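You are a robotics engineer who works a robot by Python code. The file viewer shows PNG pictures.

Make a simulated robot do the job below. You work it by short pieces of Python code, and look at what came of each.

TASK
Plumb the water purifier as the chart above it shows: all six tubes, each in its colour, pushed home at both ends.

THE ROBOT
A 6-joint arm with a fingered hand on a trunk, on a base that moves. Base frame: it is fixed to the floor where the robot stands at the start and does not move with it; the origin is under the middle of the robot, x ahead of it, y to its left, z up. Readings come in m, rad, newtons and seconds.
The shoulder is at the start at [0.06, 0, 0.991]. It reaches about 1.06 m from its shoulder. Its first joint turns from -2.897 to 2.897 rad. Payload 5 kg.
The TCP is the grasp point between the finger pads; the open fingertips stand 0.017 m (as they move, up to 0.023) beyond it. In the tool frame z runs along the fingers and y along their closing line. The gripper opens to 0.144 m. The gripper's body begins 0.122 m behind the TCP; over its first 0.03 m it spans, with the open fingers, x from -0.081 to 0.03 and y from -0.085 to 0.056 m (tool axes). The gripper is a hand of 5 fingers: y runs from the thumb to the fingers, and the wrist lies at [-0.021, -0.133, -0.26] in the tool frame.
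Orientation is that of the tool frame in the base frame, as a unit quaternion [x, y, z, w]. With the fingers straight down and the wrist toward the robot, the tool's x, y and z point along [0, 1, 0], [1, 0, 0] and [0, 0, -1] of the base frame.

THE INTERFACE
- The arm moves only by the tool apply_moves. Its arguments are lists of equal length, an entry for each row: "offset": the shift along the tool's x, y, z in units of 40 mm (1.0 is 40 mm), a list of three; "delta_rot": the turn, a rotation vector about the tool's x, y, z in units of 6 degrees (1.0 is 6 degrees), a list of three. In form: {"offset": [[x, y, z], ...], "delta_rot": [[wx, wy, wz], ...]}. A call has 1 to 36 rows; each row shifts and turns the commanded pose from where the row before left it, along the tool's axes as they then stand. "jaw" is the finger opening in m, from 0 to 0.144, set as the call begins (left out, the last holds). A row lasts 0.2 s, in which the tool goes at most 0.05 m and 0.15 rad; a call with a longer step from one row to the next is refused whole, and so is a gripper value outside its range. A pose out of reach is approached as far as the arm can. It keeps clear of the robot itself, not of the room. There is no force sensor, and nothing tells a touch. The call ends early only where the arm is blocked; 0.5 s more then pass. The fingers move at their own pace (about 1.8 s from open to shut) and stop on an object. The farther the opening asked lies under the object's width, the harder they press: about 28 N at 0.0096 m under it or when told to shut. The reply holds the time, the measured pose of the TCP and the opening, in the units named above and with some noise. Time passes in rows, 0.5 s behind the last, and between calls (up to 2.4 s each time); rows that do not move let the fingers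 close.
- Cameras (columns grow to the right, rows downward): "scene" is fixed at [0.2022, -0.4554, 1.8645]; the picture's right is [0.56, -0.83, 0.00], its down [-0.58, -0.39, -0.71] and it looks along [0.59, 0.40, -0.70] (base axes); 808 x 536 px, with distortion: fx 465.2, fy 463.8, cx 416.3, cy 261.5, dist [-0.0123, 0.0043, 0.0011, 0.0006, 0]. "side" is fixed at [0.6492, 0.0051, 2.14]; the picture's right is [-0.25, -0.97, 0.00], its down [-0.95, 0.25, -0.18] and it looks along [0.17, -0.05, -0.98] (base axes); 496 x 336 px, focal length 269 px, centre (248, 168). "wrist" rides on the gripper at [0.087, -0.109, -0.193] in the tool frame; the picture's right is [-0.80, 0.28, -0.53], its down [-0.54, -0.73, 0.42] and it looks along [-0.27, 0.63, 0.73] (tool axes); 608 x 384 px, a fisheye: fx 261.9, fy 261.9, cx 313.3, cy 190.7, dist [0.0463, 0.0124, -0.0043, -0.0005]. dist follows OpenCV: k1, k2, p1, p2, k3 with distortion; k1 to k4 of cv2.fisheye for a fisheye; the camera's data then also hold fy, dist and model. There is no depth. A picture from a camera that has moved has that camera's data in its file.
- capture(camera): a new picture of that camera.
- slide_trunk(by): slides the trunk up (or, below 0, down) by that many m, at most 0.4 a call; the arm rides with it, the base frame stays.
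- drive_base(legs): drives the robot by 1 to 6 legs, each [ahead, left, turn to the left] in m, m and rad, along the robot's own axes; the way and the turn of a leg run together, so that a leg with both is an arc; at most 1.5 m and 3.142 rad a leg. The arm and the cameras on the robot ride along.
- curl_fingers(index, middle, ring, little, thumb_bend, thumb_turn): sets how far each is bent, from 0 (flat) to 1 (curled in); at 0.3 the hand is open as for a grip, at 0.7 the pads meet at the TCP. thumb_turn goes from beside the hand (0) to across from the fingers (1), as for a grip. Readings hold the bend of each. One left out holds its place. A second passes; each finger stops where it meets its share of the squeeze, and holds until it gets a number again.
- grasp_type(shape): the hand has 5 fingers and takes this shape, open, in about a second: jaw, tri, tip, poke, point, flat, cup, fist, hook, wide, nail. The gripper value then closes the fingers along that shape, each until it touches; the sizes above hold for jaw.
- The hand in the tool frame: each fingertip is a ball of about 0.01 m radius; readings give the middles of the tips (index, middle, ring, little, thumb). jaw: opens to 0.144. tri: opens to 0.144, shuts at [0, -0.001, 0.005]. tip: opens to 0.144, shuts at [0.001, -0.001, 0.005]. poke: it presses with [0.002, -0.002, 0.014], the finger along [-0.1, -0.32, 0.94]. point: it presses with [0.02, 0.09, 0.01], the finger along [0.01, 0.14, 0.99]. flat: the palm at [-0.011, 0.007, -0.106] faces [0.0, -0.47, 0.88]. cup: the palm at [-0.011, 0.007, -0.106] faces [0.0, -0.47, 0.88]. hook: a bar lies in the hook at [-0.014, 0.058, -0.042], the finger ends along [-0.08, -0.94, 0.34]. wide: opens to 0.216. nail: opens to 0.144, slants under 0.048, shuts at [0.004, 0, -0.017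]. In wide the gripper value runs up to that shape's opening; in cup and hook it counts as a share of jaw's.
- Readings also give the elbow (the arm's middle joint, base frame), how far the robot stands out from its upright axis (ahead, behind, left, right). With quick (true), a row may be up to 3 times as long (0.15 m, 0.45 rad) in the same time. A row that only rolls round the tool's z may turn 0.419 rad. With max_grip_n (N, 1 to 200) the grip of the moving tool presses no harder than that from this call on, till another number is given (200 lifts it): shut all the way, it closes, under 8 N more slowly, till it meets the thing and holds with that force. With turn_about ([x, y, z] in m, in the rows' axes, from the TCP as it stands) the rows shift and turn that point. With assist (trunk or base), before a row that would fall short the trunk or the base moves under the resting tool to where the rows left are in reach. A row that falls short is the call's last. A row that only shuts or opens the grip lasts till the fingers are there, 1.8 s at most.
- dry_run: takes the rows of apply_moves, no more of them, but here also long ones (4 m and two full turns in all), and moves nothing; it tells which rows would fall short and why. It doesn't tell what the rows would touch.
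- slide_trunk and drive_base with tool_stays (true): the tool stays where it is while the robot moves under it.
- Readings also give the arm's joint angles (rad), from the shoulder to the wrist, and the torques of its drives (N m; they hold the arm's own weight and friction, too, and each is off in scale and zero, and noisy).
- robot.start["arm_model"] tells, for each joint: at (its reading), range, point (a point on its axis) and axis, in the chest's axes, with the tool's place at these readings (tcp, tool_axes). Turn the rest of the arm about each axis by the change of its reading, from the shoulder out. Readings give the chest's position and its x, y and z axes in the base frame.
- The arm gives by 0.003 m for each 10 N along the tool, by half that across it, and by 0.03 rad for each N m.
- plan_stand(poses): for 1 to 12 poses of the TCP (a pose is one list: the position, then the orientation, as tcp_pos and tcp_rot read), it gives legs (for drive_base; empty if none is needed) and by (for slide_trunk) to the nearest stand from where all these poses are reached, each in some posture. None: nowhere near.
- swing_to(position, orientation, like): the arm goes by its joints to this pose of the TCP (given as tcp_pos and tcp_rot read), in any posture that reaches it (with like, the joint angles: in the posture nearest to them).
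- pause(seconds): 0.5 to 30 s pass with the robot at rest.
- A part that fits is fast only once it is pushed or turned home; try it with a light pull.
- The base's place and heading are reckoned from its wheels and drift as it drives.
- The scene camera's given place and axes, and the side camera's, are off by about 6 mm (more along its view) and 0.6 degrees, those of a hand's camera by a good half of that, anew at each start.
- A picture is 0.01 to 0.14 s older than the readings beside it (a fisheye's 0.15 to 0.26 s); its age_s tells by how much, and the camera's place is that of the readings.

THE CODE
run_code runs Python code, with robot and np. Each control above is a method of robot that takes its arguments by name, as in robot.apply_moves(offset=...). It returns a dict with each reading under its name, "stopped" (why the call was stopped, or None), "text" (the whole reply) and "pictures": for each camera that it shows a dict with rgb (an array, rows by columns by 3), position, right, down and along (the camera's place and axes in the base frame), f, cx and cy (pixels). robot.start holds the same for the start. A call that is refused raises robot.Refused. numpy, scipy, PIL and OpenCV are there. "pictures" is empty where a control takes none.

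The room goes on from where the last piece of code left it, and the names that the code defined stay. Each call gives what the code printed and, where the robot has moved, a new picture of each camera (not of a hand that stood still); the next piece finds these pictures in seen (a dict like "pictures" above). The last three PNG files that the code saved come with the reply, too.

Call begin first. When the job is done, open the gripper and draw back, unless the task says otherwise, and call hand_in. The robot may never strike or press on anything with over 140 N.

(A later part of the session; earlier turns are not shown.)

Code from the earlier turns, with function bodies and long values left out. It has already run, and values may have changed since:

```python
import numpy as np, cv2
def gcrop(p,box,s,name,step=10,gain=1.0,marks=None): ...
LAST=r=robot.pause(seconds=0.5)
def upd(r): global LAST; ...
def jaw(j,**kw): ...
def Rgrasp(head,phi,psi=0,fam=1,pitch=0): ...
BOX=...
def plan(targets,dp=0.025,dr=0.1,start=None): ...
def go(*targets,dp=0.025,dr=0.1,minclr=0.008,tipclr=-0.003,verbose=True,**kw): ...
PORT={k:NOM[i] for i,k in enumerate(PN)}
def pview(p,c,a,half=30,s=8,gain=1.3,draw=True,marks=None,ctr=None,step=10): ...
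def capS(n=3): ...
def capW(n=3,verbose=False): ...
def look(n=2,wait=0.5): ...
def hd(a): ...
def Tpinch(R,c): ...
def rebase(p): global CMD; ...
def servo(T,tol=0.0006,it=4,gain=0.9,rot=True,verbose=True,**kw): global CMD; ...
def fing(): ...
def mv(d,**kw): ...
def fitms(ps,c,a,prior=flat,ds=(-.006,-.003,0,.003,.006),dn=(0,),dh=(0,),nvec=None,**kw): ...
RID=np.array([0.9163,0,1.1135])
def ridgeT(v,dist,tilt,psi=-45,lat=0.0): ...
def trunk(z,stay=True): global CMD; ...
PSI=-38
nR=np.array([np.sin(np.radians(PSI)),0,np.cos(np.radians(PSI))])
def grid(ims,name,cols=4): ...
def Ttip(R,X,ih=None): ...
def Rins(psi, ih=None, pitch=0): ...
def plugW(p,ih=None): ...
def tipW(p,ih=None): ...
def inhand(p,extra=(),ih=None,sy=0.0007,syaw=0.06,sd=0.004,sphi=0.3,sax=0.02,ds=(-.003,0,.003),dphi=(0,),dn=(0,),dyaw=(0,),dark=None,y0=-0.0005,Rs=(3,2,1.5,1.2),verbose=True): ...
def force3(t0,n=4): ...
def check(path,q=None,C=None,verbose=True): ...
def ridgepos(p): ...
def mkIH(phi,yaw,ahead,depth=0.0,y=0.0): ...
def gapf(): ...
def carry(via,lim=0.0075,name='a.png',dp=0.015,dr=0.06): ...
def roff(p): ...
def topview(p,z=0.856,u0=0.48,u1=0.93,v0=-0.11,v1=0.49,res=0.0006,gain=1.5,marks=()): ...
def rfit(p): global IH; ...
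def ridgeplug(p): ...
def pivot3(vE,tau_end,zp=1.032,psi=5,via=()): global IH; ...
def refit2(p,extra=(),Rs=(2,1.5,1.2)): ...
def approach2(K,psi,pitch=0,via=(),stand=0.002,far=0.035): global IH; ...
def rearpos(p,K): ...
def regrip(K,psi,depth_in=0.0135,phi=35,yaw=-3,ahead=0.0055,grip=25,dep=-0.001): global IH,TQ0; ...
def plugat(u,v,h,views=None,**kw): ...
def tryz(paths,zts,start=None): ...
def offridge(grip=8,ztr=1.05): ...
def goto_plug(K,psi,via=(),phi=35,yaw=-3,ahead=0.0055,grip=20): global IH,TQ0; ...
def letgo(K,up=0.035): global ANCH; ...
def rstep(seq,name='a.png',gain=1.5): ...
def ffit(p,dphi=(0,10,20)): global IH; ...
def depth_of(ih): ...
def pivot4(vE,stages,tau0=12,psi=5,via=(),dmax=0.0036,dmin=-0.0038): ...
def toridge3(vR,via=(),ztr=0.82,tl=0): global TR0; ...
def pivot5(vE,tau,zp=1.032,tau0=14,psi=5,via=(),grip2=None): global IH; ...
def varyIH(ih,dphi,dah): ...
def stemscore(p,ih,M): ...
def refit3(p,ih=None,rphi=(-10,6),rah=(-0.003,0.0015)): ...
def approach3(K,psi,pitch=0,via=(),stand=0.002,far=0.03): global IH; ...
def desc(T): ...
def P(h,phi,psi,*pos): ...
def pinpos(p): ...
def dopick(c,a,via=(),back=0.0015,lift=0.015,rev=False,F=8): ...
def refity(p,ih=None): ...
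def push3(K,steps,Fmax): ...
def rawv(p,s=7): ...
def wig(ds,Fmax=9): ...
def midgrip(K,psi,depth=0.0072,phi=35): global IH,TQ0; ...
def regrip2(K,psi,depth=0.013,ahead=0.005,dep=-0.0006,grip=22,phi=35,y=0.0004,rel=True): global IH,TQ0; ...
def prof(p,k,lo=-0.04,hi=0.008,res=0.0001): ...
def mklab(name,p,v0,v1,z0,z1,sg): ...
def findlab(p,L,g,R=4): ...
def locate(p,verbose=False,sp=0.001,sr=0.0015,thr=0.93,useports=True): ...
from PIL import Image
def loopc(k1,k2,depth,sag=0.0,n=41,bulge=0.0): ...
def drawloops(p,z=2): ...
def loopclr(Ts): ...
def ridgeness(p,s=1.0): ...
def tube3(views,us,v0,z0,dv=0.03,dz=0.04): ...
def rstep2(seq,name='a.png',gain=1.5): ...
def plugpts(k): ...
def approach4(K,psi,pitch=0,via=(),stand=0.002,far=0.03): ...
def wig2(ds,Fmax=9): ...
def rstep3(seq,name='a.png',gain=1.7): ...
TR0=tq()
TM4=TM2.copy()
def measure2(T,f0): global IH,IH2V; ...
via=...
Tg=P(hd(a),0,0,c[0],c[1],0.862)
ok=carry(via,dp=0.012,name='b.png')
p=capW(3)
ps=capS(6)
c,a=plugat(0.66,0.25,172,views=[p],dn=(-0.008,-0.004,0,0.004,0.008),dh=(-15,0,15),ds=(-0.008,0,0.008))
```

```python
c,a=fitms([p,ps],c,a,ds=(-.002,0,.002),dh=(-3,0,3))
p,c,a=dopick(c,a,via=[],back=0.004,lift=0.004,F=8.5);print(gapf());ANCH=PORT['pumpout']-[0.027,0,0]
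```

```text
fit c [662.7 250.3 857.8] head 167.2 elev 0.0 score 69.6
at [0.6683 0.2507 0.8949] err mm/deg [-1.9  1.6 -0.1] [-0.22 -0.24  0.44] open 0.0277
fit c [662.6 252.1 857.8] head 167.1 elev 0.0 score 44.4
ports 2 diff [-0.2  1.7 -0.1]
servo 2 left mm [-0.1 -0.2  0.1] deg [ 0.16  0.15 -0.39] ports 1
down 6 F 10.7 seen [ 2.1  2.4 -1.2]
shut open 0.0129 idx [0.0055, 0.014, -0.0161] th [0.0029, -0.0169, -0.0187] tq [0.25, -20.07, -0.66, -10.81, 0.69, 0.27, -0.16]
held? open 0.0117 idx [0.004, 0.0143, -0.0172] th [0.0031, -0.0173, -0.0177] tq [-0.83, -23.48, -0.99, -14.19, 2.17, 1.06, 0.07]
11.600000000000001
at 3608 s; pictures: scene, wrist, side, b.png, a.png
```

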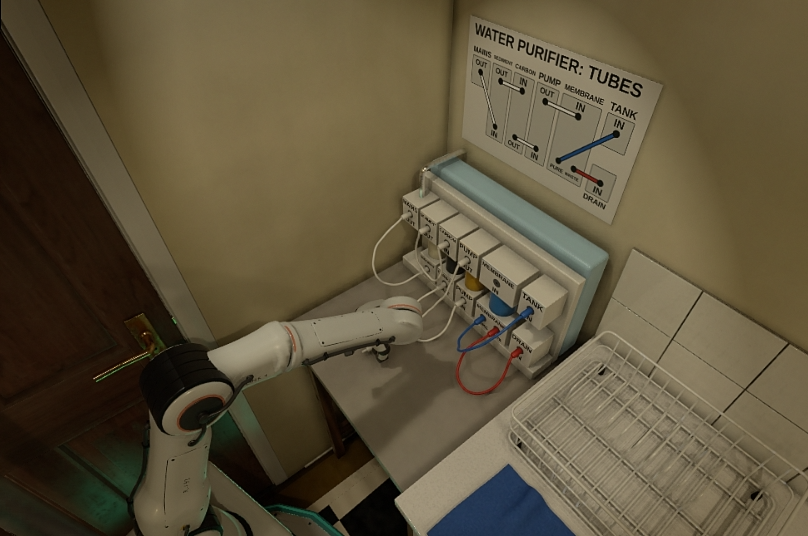

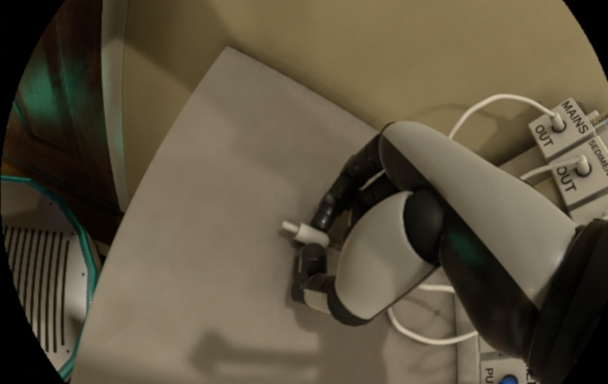

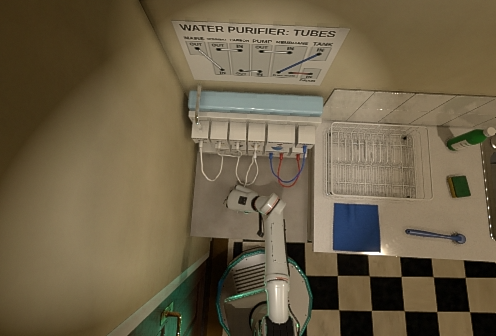

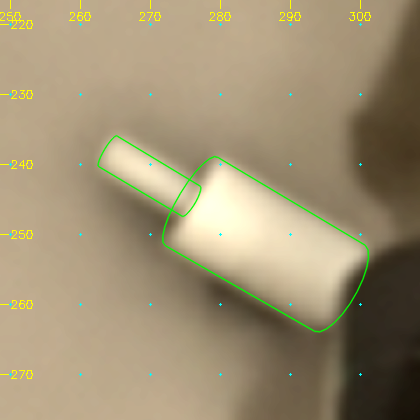

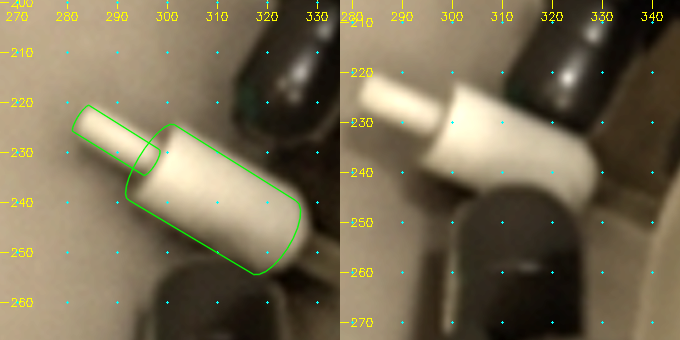

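```python
via=[P(167,2,0,0.664,0.25,0.90),P(168,5,0,0.655,0.245,0.96),P(168,8,0,0.66,0.235,1.03),P(160,12,0,0.675,0.215,1.09),P(130,16,-5,0.715,0.175,1.135),P(100,18,-15,0.76,0.14,1.155),P(90,18,-22,0.80,0.12,1.16)]
ok=carry(via,dp=0.01,dr=0.05,name='b.png')
if ok:
    vR=0.10;via2=[P(90,14,-30,.845,0.103,1.16)];tryz(via2+[ridgeT(vR,0.05,8,PSI),ridgeT(vR,0.028,0,PSI),ridgeT(vR,0.007,0,PSI),ridgeT(vR,0.006,17,PSI)],(0.81,))
    p=toridge3(vR,via2,ztr=0.81,tl=0);IH=mkIH(4,0,0.005,0.004);print(ridgepos(p),p['nports']);grid([rfit(p),gcrop(p,(275,205,341,266),6,None,gain=1.6)],'a.png')
```

```text
open 0.0090 gap 11.0 [0.667 0.25  0.883]
open 0.0090 gap 11.0 [0.657 0.245 0.943]
open 0.0090 gap 11.0 [0.661 0.235 1.013]
open 0.0090 gap 11.0 [0.675 0.216 1.073]
open 0.0090 gap 11.5 [0.716 0.177 1.118]
open 0.0090 gap 11.5 [0.765 0.143 1.138]
open 0.0090 gap 11.5 [0.807 0.122 1.144]
0.81 slide err 0.0000 {'err': 0.0, 'margin': 1.16, 'maxdq': 0.2, 'minq6': 0.42, 'q': array([ 0.47,  0.24,  1.26,  0.76,  0.59, -0.86]), 'tips': (0.0088, 'itip', 'pur', 16), 'body': (0.0273, 'rPIP', 'pur', 16)}
trunk 0.8111 [0.806 0.121 1.146] [0.473, 0.082, 0.0, 1.185, 0.223, 1.063, -0.517]
servo 1 left mm [-0.5  0.1 -0.1] deg [-0.22 -0.16 -0.1 ] ports 4
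open 0.0090 idx [0.0052, 0.0145, -0.0157] th [0.004, -0.017, -0.0168] tq [-0.8, -24.84, -0.9, -17.99, 0.25, -3.07, 0.06] 11.5
(17.8, 0.5) 4
in hand c [  7.3  -0.5 -12.7] phi 23.7 yaw -0.3 depth 2.5 ahead 5.2 score 17.7
at 3634 s; pictures: scene, wrist, side, b.png, a.png
```

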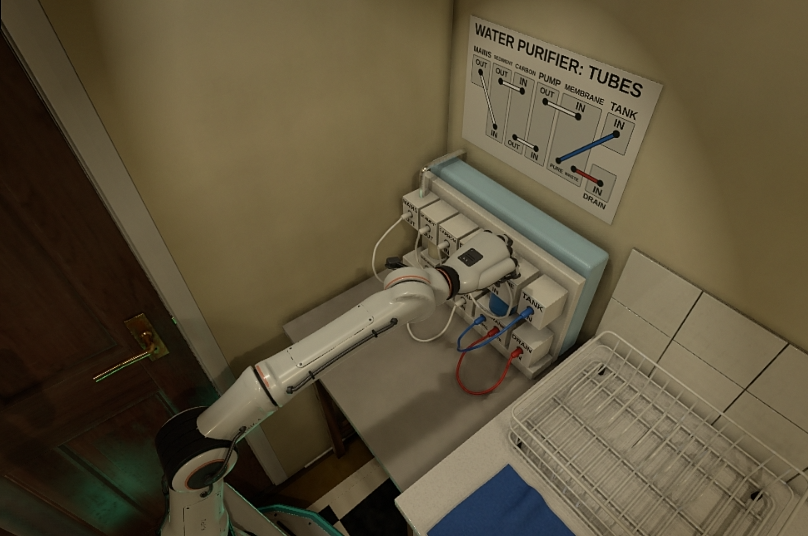

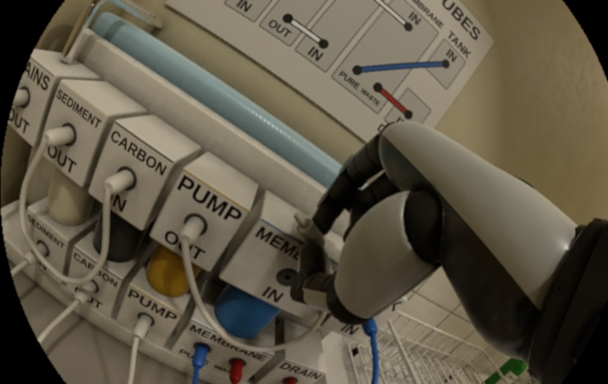

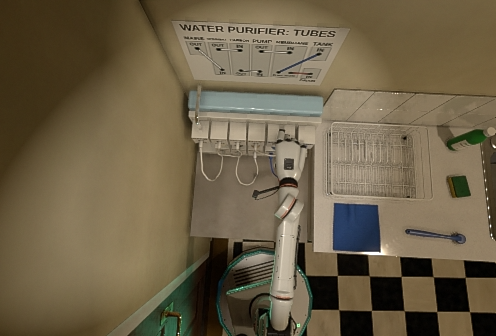

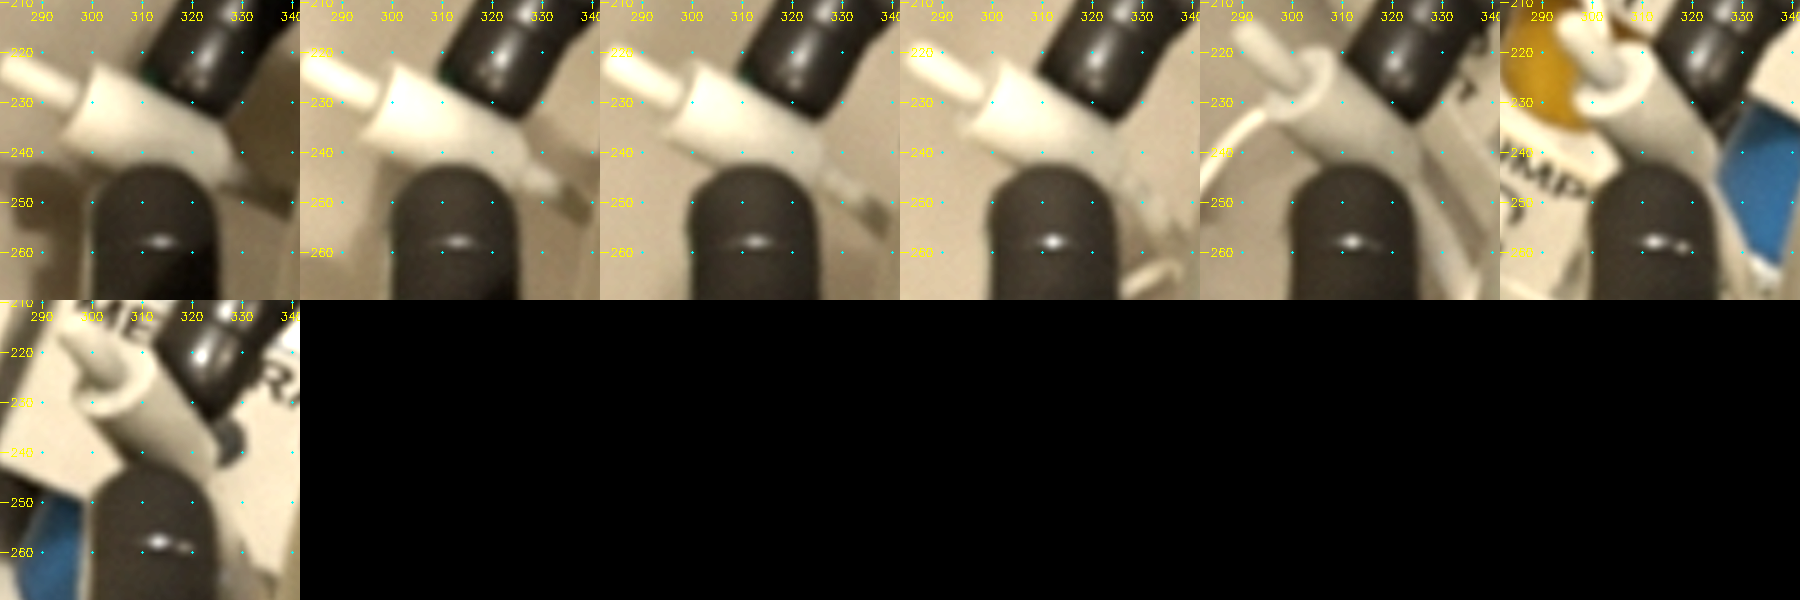

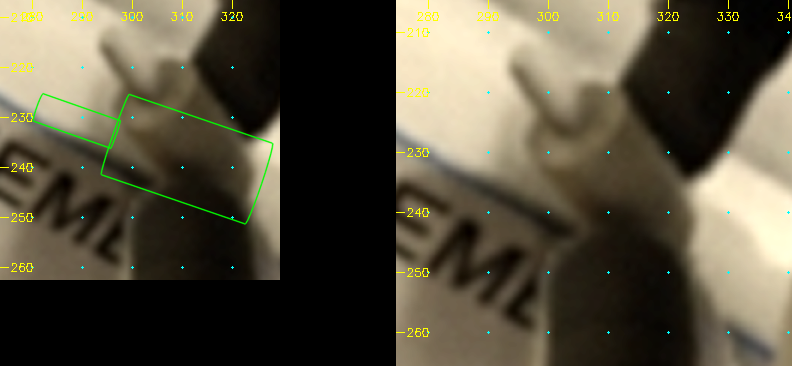

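```python
def rroll(seq,name='a.png',gain=1.7,dstop=8.8):
    # each step: tilt, lag (mm the aim lies under the seen height), v, lat
    global DNOW
    raw=[]
    for tl,lag,v,lat in seq:
        dc=DNOW-lag;go(ridgeT(v,dc/1000,tl,PSI,lat/1000),minclr=-0.015,tipclr=-0.02,verbose=False,dr=0.04,dp=0.002);p=look(3,0.5);d=ridgepos(p);DNOW=d[0]
        print('tilt %.0f v %.1f cmd %.1f: d %.1f lat %.1f open %.1f gap %.1f |'%(tl,v*1000,dc,d[0],d[1],LAST['opening']*1000,gapf()),force3(TR0,1)[0],p['nports']);raw.append(gcrop(p,(275,205,341,266),6,None,gain=gain))
        if gapf()<4: print('LOST?');break
        if d[0]<dstop: print('deep enough');break
    grid(raw,name,4);return p
ih,c,a=inhand(p,ih=mkIH(-32,2,0.005,0.0045),dphi=(-6,0,6),ds=(-.002,0,.002),dn=(-.001,.001),sphi=.3,syaw=.2,sy=.001,Rs=(2,1.5,1.2));grid([pview(p,c,a,30,7,gain=1.6)],'b.png')
DNOW=17.8;p=rroll([(0,1.0,0.098,1.8),(0,1.8,0.098,1.8),(0,2.2,0.100,1.8),(0,2.2,0.102,1.8)])
```

```text
in hand c [ 10.6  -0.4 -18.9] phi -27.8 yaw -1.5 depth 1.6 ahead 7.2 score 32.3
tilt 0 v 98.0 cmd 16.8: d 16.2 lat 2.5 open 9.0 gap 11.5 | [ 0.1  0.  -0.5] 4
tilt 0 v 98.0 cmd 14.4: d 14.4 lat 2.9 open 9.0 gap 11.5 | [-0.1  0.  -0.4] 4
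tilt 0 v 100.0 cmd 12.2: d 12.8 lat 2.8 open 9.0 gap 11.5 | [-1.3 -0.  -0.2] 4
tilt 0 v 102.0 cmd 10.6: d 11.5 lat 2.4 open 9.1 gap 11.5 | [-0.7 -0.3  0.3] 3
at 3642 s; pictures: scene, wrist, side, b.png, a.png
```

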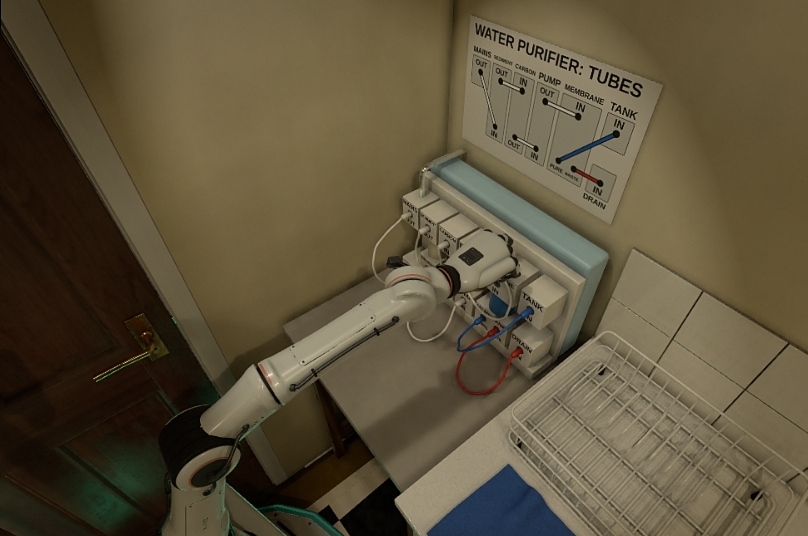

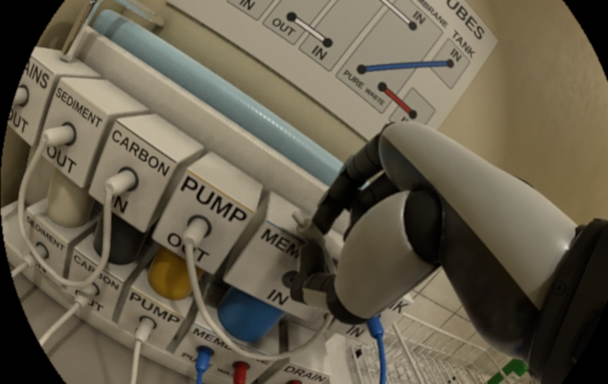

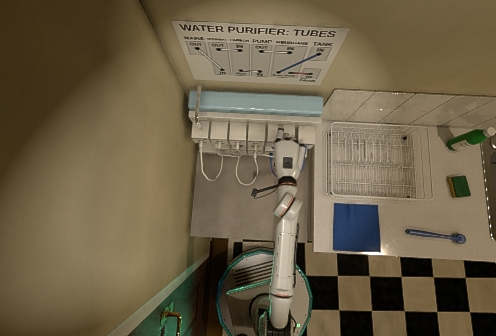

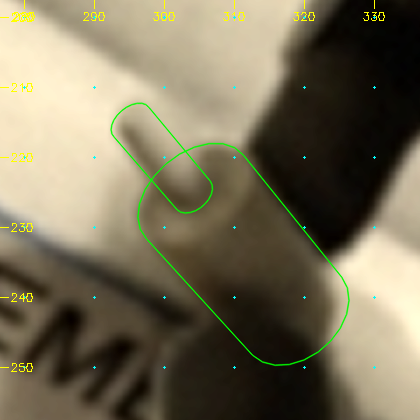

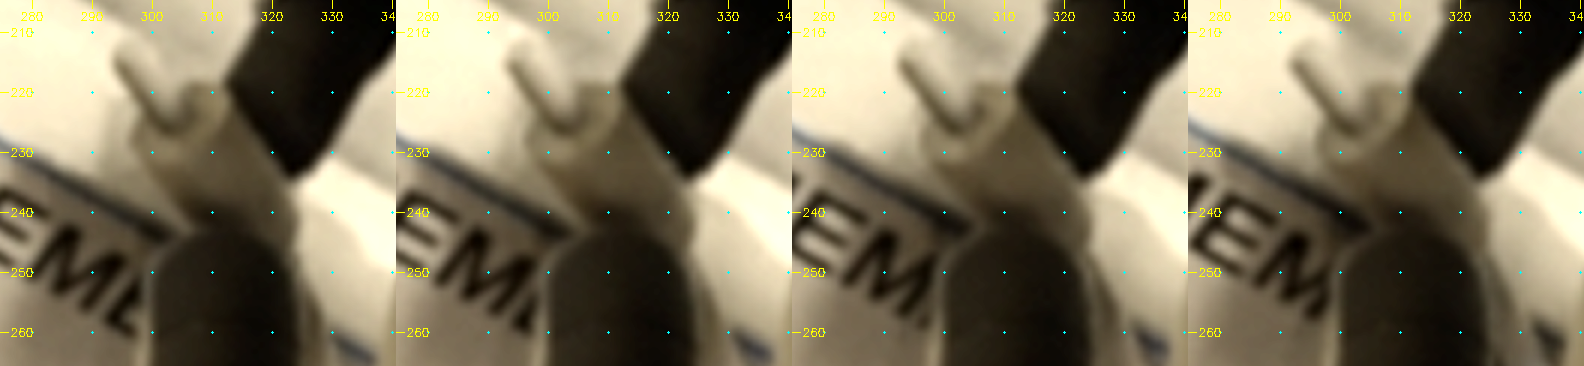

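```python
p=rroll([(0,1.8,0.104,1.0),(0,1.8,0.106,1.0),(0,1.8,0.108,1.0),(0,1.6,0.110,1.0)],dstop=8.6)
```

```text
tilt 0 v 104.0 cmd 9.7: d 11.3 lat 1.3 open 9.0 gap 11.0 | [-1.  -0.3  1.5] 3
tilt 0 v 106.0 cmd 9.5: d 11.0 lat 0.9 open 9.1 gap 11.0 | [-2.2 -0.9  2.4] 3
tilt 0 v 108.0 cmd 9.2: d 10.4 lat 1.3 open 9.4 gap 11.1 | [-2.1 -1.1  1.7] 3
tilt 0 v 110.0 cmd 8.8: d 9.8 lat 1.3 open 9.4 gap 11.1 | [-0.4 -0.2  1.6] 3
at 3649 s; pictures: scene, wrist, side, a.png
```

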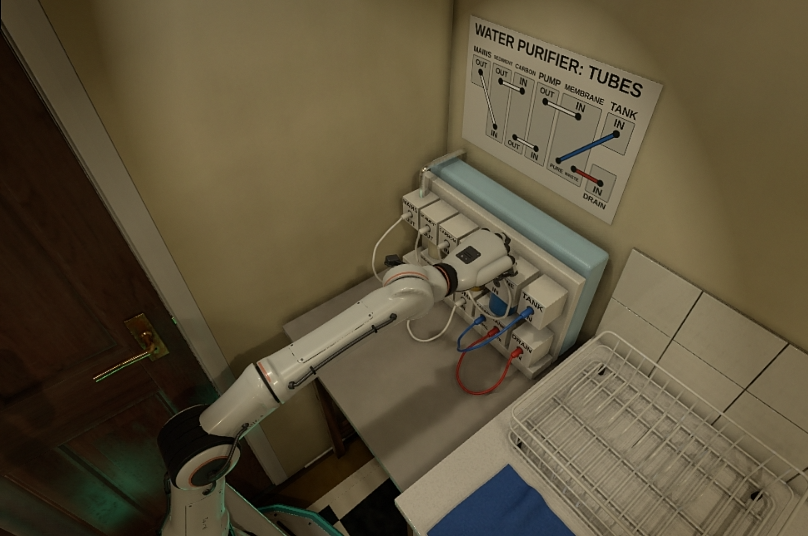

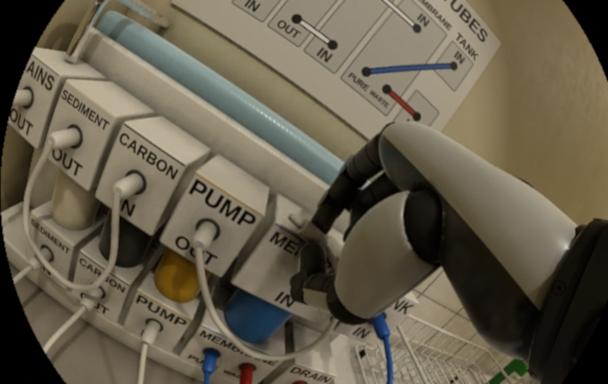

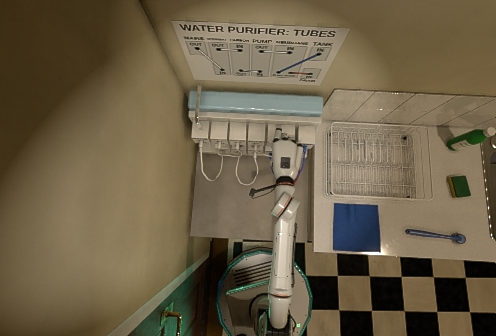

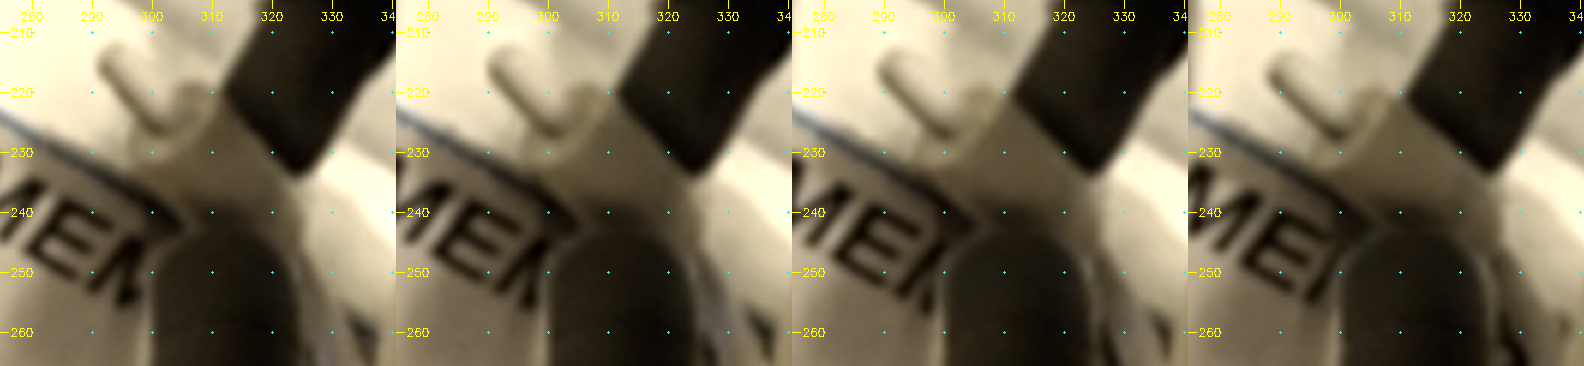

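```python
p=capW(5);ims=[]
def ridgefit(p,gs):
    ims=[]
    for g in gs:
        ih,c,a=inhand(p,ih=g,dphi=(-5,5),ds=(-.001,.001),dn=(-.001,.001),sphi=.3,syaw=.2,sy=.001,y0=-0.0005,Rs=(2,1.5,1.2));ims.append(pview(p,c,a,30,6,gain=1.6))
        for s in (-0.0135,0,0.0135):
            x=c+a*s-RID;print('   ',s,'n %.1f lat %.1f'%(x@nR*1000,x@np.array([nR[2],0,-nR[0]])*1000),end='')
        print()
    grid(ims,'a.png',4)
ridgefit(p,[mkIH(-12,0,0.007,0.0015),mkIH(-5,5,0.007,0.001),mkIH(-15,0,0.005,0.003)]);print(fing())
```

```text
in hand c [ 10.6  -1.2 -19.7] phi -13.6 yaw -0.8 depth -0.9 ahead 7.6 score 29.8
    -0.0135 n 9.2 lat 0.8    0 n 12.4 lat 0.6    0.0135 n 15.7 lat 0.5
in hand c [ 10.4  -0.4 -18.6] phi -14.8 yaw -2.1 depth 0.2 ahead 7.1 score 29.7
    -0.0135 n 7.8 lat 2.0    0 n 11.4 lat 1.5    0.0135 n 14.9 lat 1.0
in hand c [  9.4   0.1 -16.4] phi -13.1 yaw 1.8 depth 2.0 ahead 5.6 score 29.5
    -0.0135 n 6.0 lat 1.5    0 n 9.1 lat 2.0    0.0135 n 12.3 lat 2.4
open 0.0094 idx [0.0052, 0.0145, -0.0157] th [0.0037, -0.0166, -0.0179] tq [-0.82, -23.52, -1.35, -16.9, 0.26, -2.76, 0.1]
at 3649 s; pictures: a.png
```

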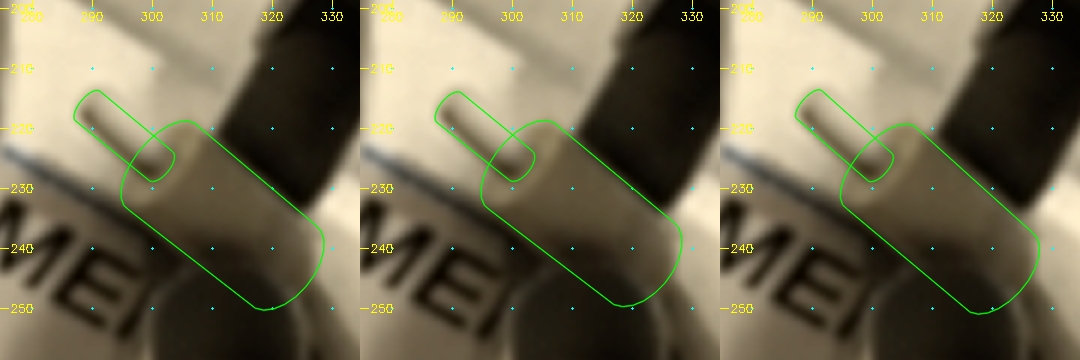

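```python
p=rroll([(0,1.3,0.112,1.0),(0,1.3,0.114,1.0),(0,1.2,0.116,1.0)],dstop=8.7)
```

```text
tilt 0 v 112.0 cmd 8.5: d 9.8 lat 1.5 open 9.4 gap 11.1 | [-0.9  0.1  2.2] 3
tilt 0 v 114.0 cmd 8.5: d 9.8 lat 0.8 open 9.3 gap 11.1 | [-0.9  0.2  1.5] 3
tilt 0 v 116.0 cmd 8.6: d 9.6 lat 1.2 open 9.3 gap 11.1 | [-1.4 -0.5  2.2] 3
at 3653 s; pictures: scene, wrist, side, a.png
```

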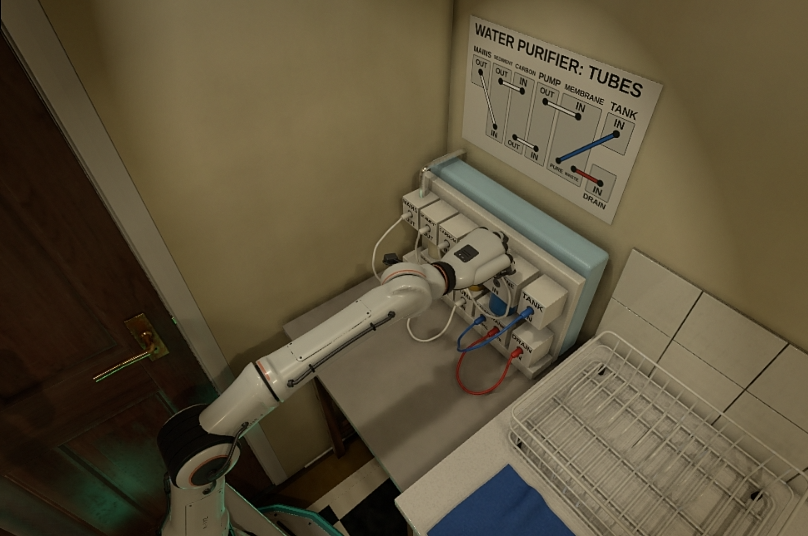

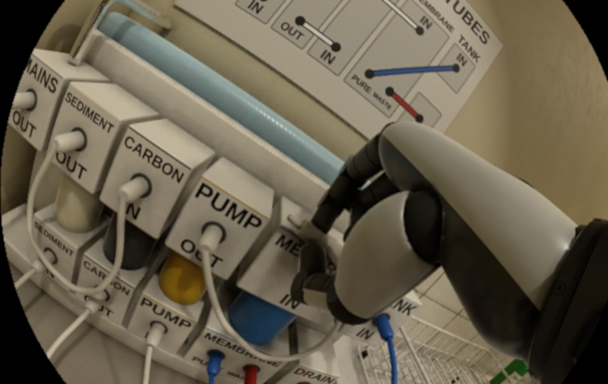

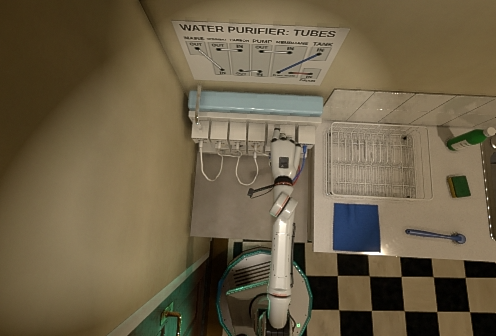

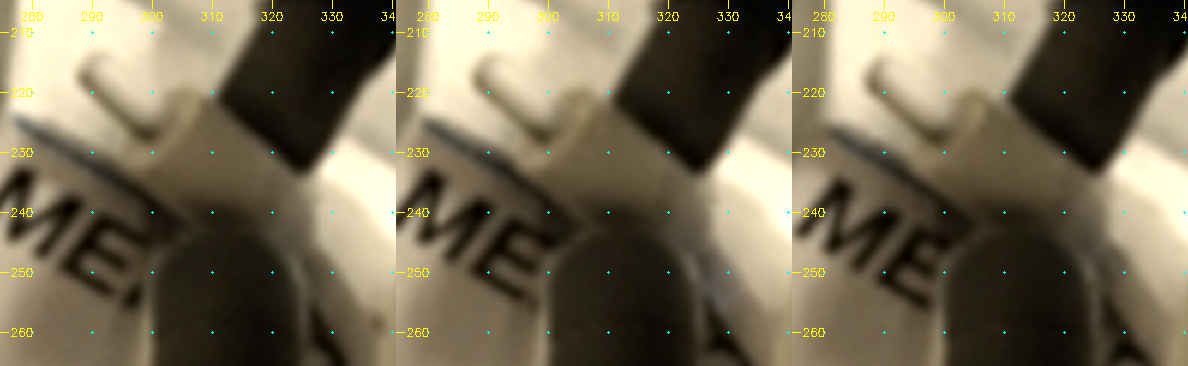

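```python
jaw(0.0,max_grip_n=9);upd(robot.pause(seconds=0.8));p=look(2);ims=[gcrop(p,(275,205,341,266),6,None,gain=1.7)];print(fing())
mv(nR*0.004,dp=0.002,minclr=-0.015,tipclr=-0.02);mv(nR*0.008,dp=0.004,minclr=-0.015,tipclr=-0.02);p=look(2);ims.append(gcrop(p,(275,205,341,266),6,None,gain=1.7));print(fing())
mv(nR*0.03,dp=0.01);p=look(2);rebase(p);grid(ims,'b.png');ok=carry([P(80,28,-22,.85,.12,1.15)]);print(ok)
```

```text
open 0.0100 idx [0.0051, 0.013, -0.0177] th [0.0041, -0.0174, -0.0178] tq [-0.01, -24.22, -0.46, -18.05, 0.24, -3.07, 0.07]
open 0.0096 idx [0.0051, 0.0144, -0.0173] th [0.0039, -0.0168, -0.0179] tq [-0.78, -25.0, -1.31, -18.3, 0.15, -3.2, 0.06]
open 0.0096 gap 10.1 [0.857 0.124 1.135]
True
at 3662 s; pictures: scene, wrist, side, b.png, a.png
```

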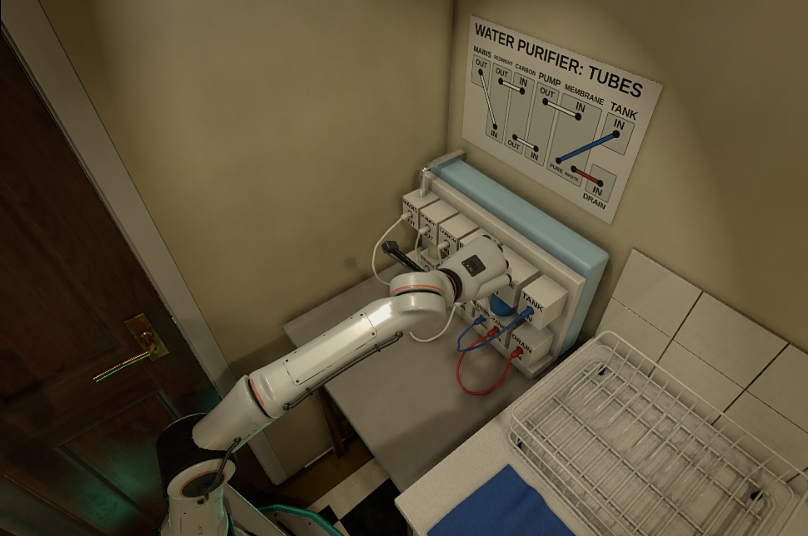

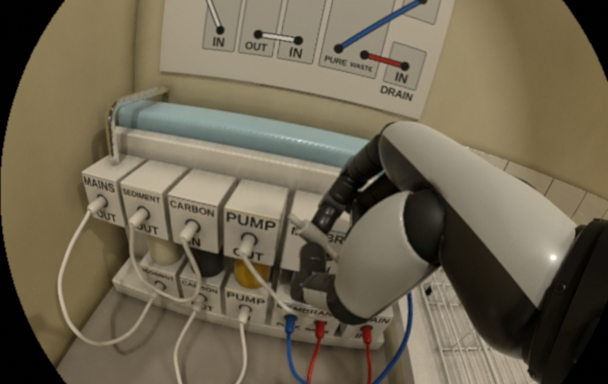

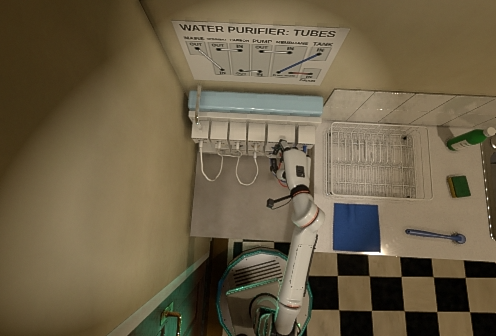

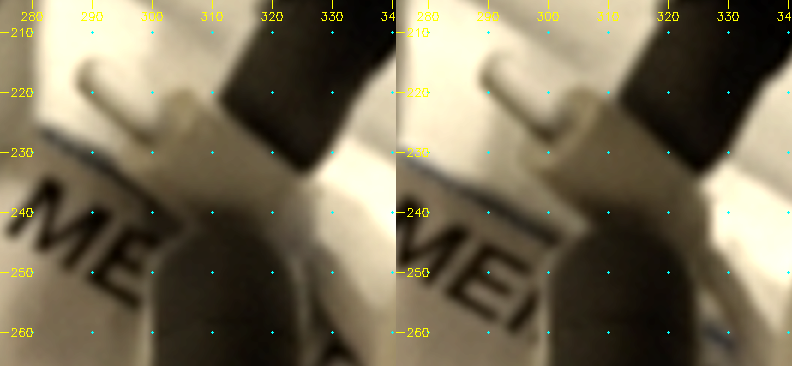

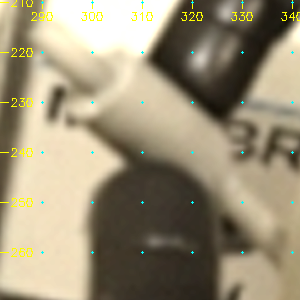

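```python
trunk(0.95);via=[P(45,30,-5,.80,.13,1.115),P(0,32,0,.78,.125,1.07)];TM5=P(-30,24,0,0.76,0.125,1.025);print(loopclr(plan(via+[TM5])));tryz(via+[TM5],(0.95,))
ok=carry(via,name='b.png',dp=0.012)
if ok:
    IH=mkIH(-14,0,0.0065,0.001);p=measure2(TM5,-14)
```

```text
trunk 0.9503 [0.856 0.123 1.136] [0.456, 0.099, 0.0, 1.583, 0.66, 0.588, -0.576]
{'blue': (0.054, 'iDIP'), 'red': (0.128, 'itip'), 'cp': (0.116, 'tIP'), 'ms': (0.164, 'wrist'), 'carbplug': (0.122, 'tMCP'), 'pumpplug': (0.095, 'itip')}
0.95 slide err 0.0000 {'err': 0.0, 'margin': 0.7, 'maxdq': 0.17, 'minq6': 0.49, 'q': array([-0.04,  0.48,  1.21, -1.45,  2.16,  1.82]), 'tips': (0.0565, 'itip', 'pur', 0), 'body': (0.0547, 'iDIP', 'pur', 2)}
open 0.0096 gap 10.1 [0.805 0.132 1.099]
open 0.0095 gap 10.3 [0.786 0.124 1.054]
open 0.0094 idx [0.0055, 0.0142, -0.0156] th [0.0035, -0.0161, -0.0177] tq [-0.22, -29.06, -0.9, -13.64, -2.38, -0.95, 0.04] 5
in hand c [  9.4   0.3 -18.2] phi -13.6 yaw -4.0 depth 0.2 ahead 5.9 score 58.1
in hand c [  9.5   0.3 -18.4] phi -14.9 yaw -2.8 depth 0.2 ahead 6.1 score 60.3
in hand c [  9.4   0.4 -17.8] phi -20.1 yaw -0.3 depth 1.2 ahead 5.8 score 68.5
at 3674 s; pictures: scene, wrist, side, b.png, a.png
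```

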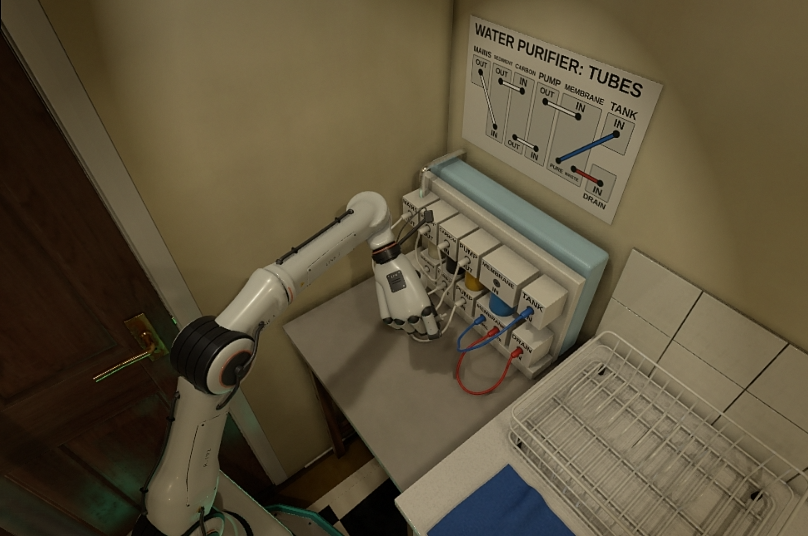

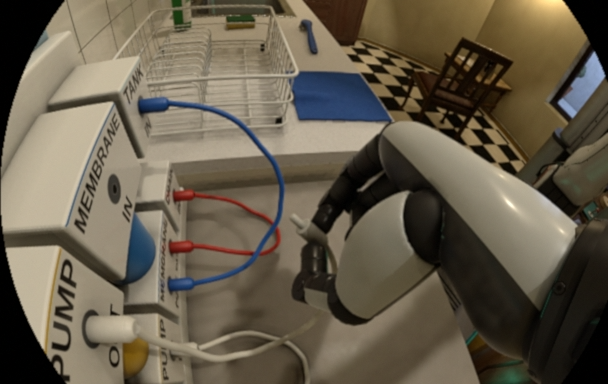

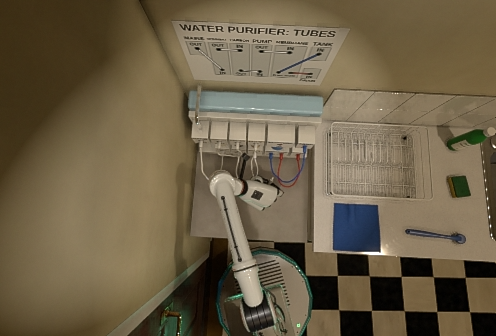

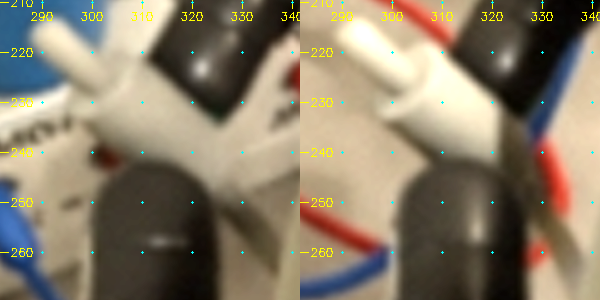

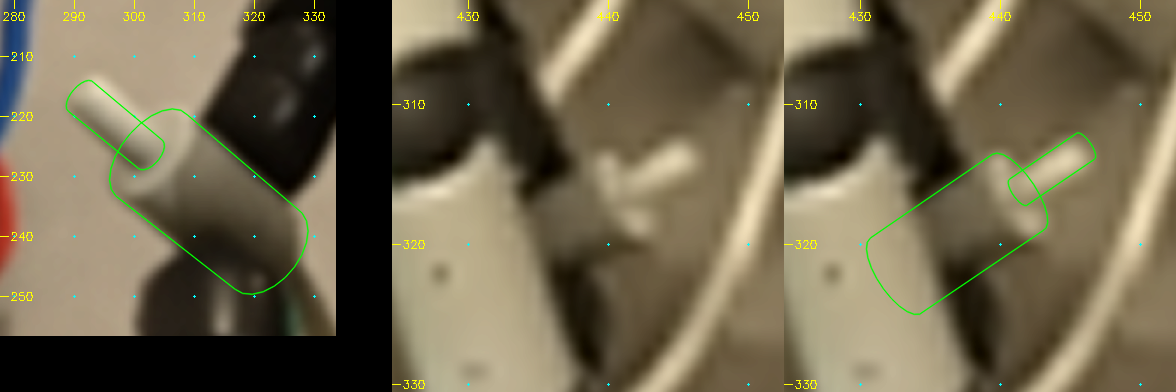

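```python
IH=mkIH(-19,-0.7,0.0059,0.001,0.0008);trunk(1.07)
Tv=Tpinch(Rgrasp(-10,18,6),[0.84,0.118,1.02]);R1=Rgrasp(0,14,10);print(loopclr(plan([Tv,Ttip(R1,[0.8925,0.113,1.03]),Ttip(R1,[0.9225,0.113,1.03])])));check(plan([Tv,Ttip(R1,[0.8925,0.113,1.03]),Ttip(R1,[0.9225,0.113,1.03])]))
pivot5(0.113,22,psi=10,via=[Tv],grip2=11);print(fing());p=measure2(TM4,11)
```

```text
trunk 1.0673 [0.764 0.123 1.007] [-0.042, 0.531, 0.0, 1.414, -1.276, 1.861, 2.142]
{'blue': (0.026, 'iPIP'), 'red': (0.075, 'itip'), 'cp': (0.094, 'tIP'), 'ms': (0.171, 'wrist'), 'carbplug': (0.081, 'tMCP'), 'pumpplug': (0.008, 'tMCP')}
{'err': np.float64(0.0), 'margin': np.float64(0.92), 'maxdq': np.float64(0.09), 'minq6': np.float64(1.46), 'q': array([ 0.14,  0.72,  1.06, -0.97,  1.52,  1.53]), 'tips': (0.0114, 'itip', 'pur', 8), 'body': (0.0108, 'iDIP', 'pur', 8)}
tether 0.145
servo 1 left mm [-0.9 -0.6  1.3] deg [-0.01  0.04 -0.06] ports 0
pinch [0.8899 0.1134 1.0313] open 5.6 gap 4.9
open 0.0047 idx [0.0052, 0.011, -0.0174] th [0.0047, -0.0128, -0.0182] tq [0.47, -29.6, -1.15, -15.6, -1.88, -0.79, 0.03]
open 0.0048 idx [0.0052, 0.011, -0.0174] th [0.0047, -0.0128, -0.0182] tq [-0.57, -27.93, -0.92, -13.1, -2.52, -0.05, -0.05] 6
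in hand c [  8.6  -0.8 -13.4] phi 9.1 yaw 0.1 depth 2.7 ahead 5.6 score 75.4
in hand c [  8.7  -0.7 -13.6] phi 9.2 yaw -0.1 depth 2.5 ahead 5.7 score 73.7
in hand c [  8.4  -0.7 -13.6] phi 9.1 yaw -0.0 depth 2.6 ahead 5.3 score 75.0
at 3695 s; pictures: scene, wrist, side, b.png, a.png
```

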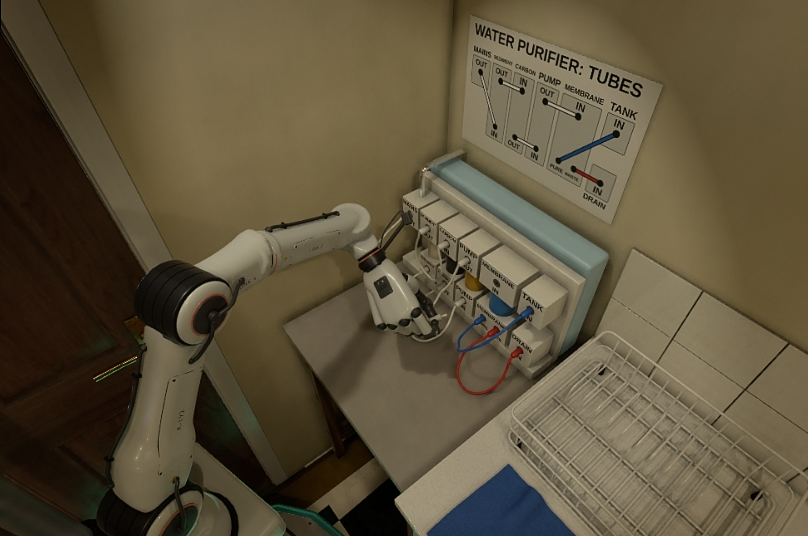

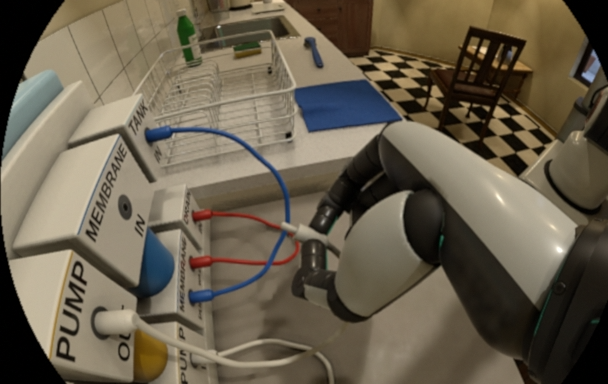

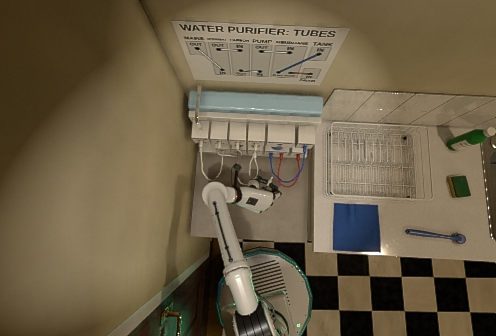

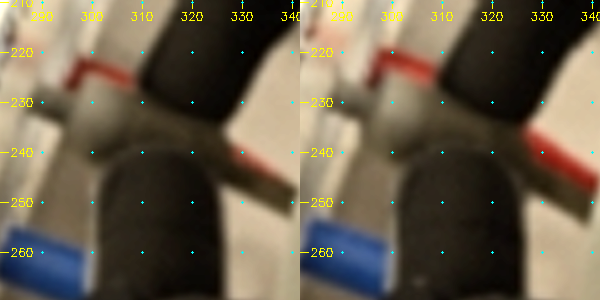

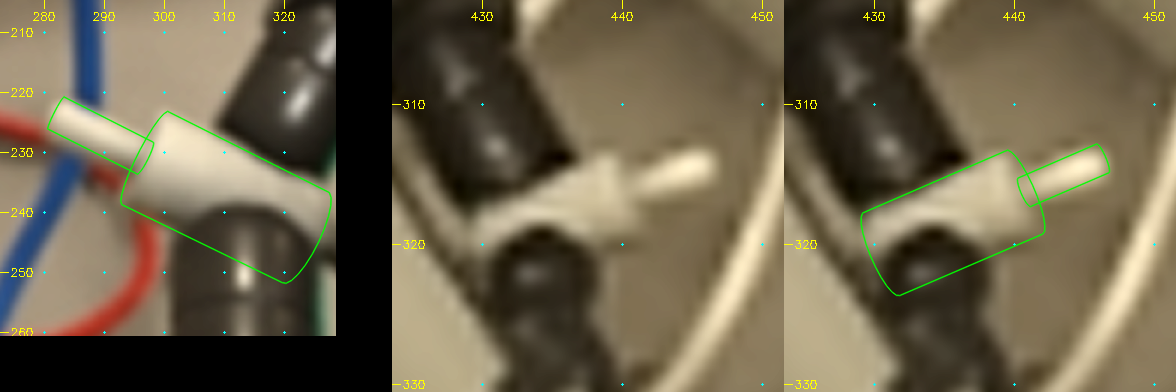

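```python
K='memin'
for psi in (5,10,16,22):
    R=Rins(psi,pitch=1);Ts=[Ttip(R,PORT[K]-[0.07,0,0]),Ttip(R,PORT[K]-[0.03,0,0]),Ttip(R,PORT[K]+[0.010,0,0])]
    print(psi,loopclr(plan(Ts)));tryz(Ts,(1.07,))
print(BOX)
```

```text
5 {'blue': (0.033, 'iPIP'), 'red': (0.133, 'itip'), 'cp': (0.123, 'tIP'), 'ms': (0.163, 'wrist'), 'carbplug': (0.107, 'tIP'), 'pumpplug': (0.034, 'tIP')}
1.07 slide err 0.0000 {'err': 0.0, 'margin': 0.63, 'maxdq': 0.1, 'minq6': 1.61, 'q': array([ 0.14,  0.77,  0.83, -1.14,  1.8 ,  1.27]), 'tips': (0.0124, 'itip', 'pur', 17), 'body': (0.0112, 'iDIP', 'pur', 17)}
10 {'blue': (0.027, 'iPIP'), 'red': (0.132, 'itip'), 'cp': (0.123, 'tIP'), 'ms': (0.166, 'wrist'), 'carbplug': (0.11, 'tIP'), 'pumpplug': (0.037, 'tIP')}
1.07 slide err 0.0000 {'err': 0.0, 'margin': 0.62, 'maxdq': 0.1, 'minq6': 1.56, 'q': array([ 0.17,  0.76,  0.83, -1.04,  1.78,  1.25]), 'tips': (0.0123, 'itip', 'pur', 18), 'body': (0.0111, 'iDIP', 'pur', 18)}
16 {'blue': (0.02, 'iPIP'), 'red': (0.132, 'itip'), 'cp': (0.124, 'tIP'), 'ms': (0.169, 'wrist'), 'carbplug': (0.113, 'tIP'), 'pumpplug': (0.041, 'tIP')}
1.07 slide err 0.0000 {'err': 0.0, 'margin': 0.61, 'maxdq': 0.1, 'minq6': 1.51, 'q': array([ 0.21,  0.74,  0.84, -0.92,  1.75,  1.22]), 'tips': (0.0123, 'itip', 'pur', 19), 'body': (0.011, 'iDIP', 'pur', 19)}
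22 {'blue': (0.013, 'iPIP'), 'red': (0.131, 'itip'), 'cp': (0.124, 'tIP'), 'ms': (0.17, 'wrist'), 'carbplug': (0.117, 'tIP'), 'pumpplug': (0.046, 'tIP')}
1.07 slide err 0.0000 {'err': 0.0, 'margin': 0.61, 'maxdq': 0.1, 'minq6': 1.46, 'q': array([ 0.25,  0.74,  0.84, -0.81,  1.73,  1.19]), 'tips': (0.0123, 'itip', 'pur', 20), 'body': (0.011, 'iDIP', 'pur', 20)}
{'wallL': ([-1, 0.484, 0], [2, 1, 3]), 'wallB': ([1.11, -2, 0], [2, 1, 3]), 'table': ([0.52, -0.08, 0], [1.2, 0.5, 0.8503]), 'pur': ([0.916, -0.06, 0], [1.2, 0.462, 1.1135]), 'purB': ([0.995, -0.07, 0], [1.2, 0.47, 1.19]), 'pipe': ([0.95, 0.4, 0], [1.2, 0.43, 1.21]), 'counter': ([0.49, -2, 0], [1.2, -0.09, 0.925]), 'rack': ([0.66, -0.6, 0], [1.2, -0.125, 1.05])}
at 3695 s; pictures: none, as the robot has not moved
```

```python
psi=10;jaw(0.0,max_grip_n=12.5);R=Rins(psi,pitch=1);T=Ttip(R,PORT[K]-[0.075,0,0]);go(P(-15,25,5,0.785,0.11,1.06),T,dp=0.012,dr=0.05,verbose=False);upd(robot.pause(seconds=2));p=servo(T,it=3,tol=0.0005);p=capW(5,True);ps=capS(10);print(fing())
print('tip-port',np.round((tipW(p)-PORT[K])*1000,1));refit3(p);refity(p);c,a=plugW(p)
grid([pview(p,c,a,30,7,gain=1.5),pview(ps,c,a,16,12,gain=1.5,draw=False),pview(ps,c,a,16,12,gain=1.5)],'a.png',4);pS=p
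Image.fromarray(topview(p,z=1.1135,u0=0.89,u1=1.0,v0=-0.06,v1=0.32,res=0.0003,gain=1.2)).save('b.png')
```

```text
servo 1 left mm [0.4 0.2 0.3] deg [-0.19  0.13  0.18] ports 5
locate [('memin', 0.98), ('PUMP', 0.88), ('MEMB', 0.97), ('RANE', 0.97), ('mIN', 0.97)] corr mm [-0.2  0.2  0.2] deg [-0.03  0.01  0.  ] res [0.2 0.4 0.4 0.2 0.4]
open 0.0051 idx [0.0052, 0.011, -0.0174] th [0.0047, -0.0128, -0.0182] tq [-0.53, -28.15, -1.3, -14.77, -1.73, -0.82, -0.02]
tip-port [-75.4  -0.3  -0.2]
stem fit dphi 3.5 dahead -0.0 score 129
score 130 dy -0.3 dyaw -2 dah -0.0
at 3703 s; pictures: scene, wrist, side, a.png, b.png
```

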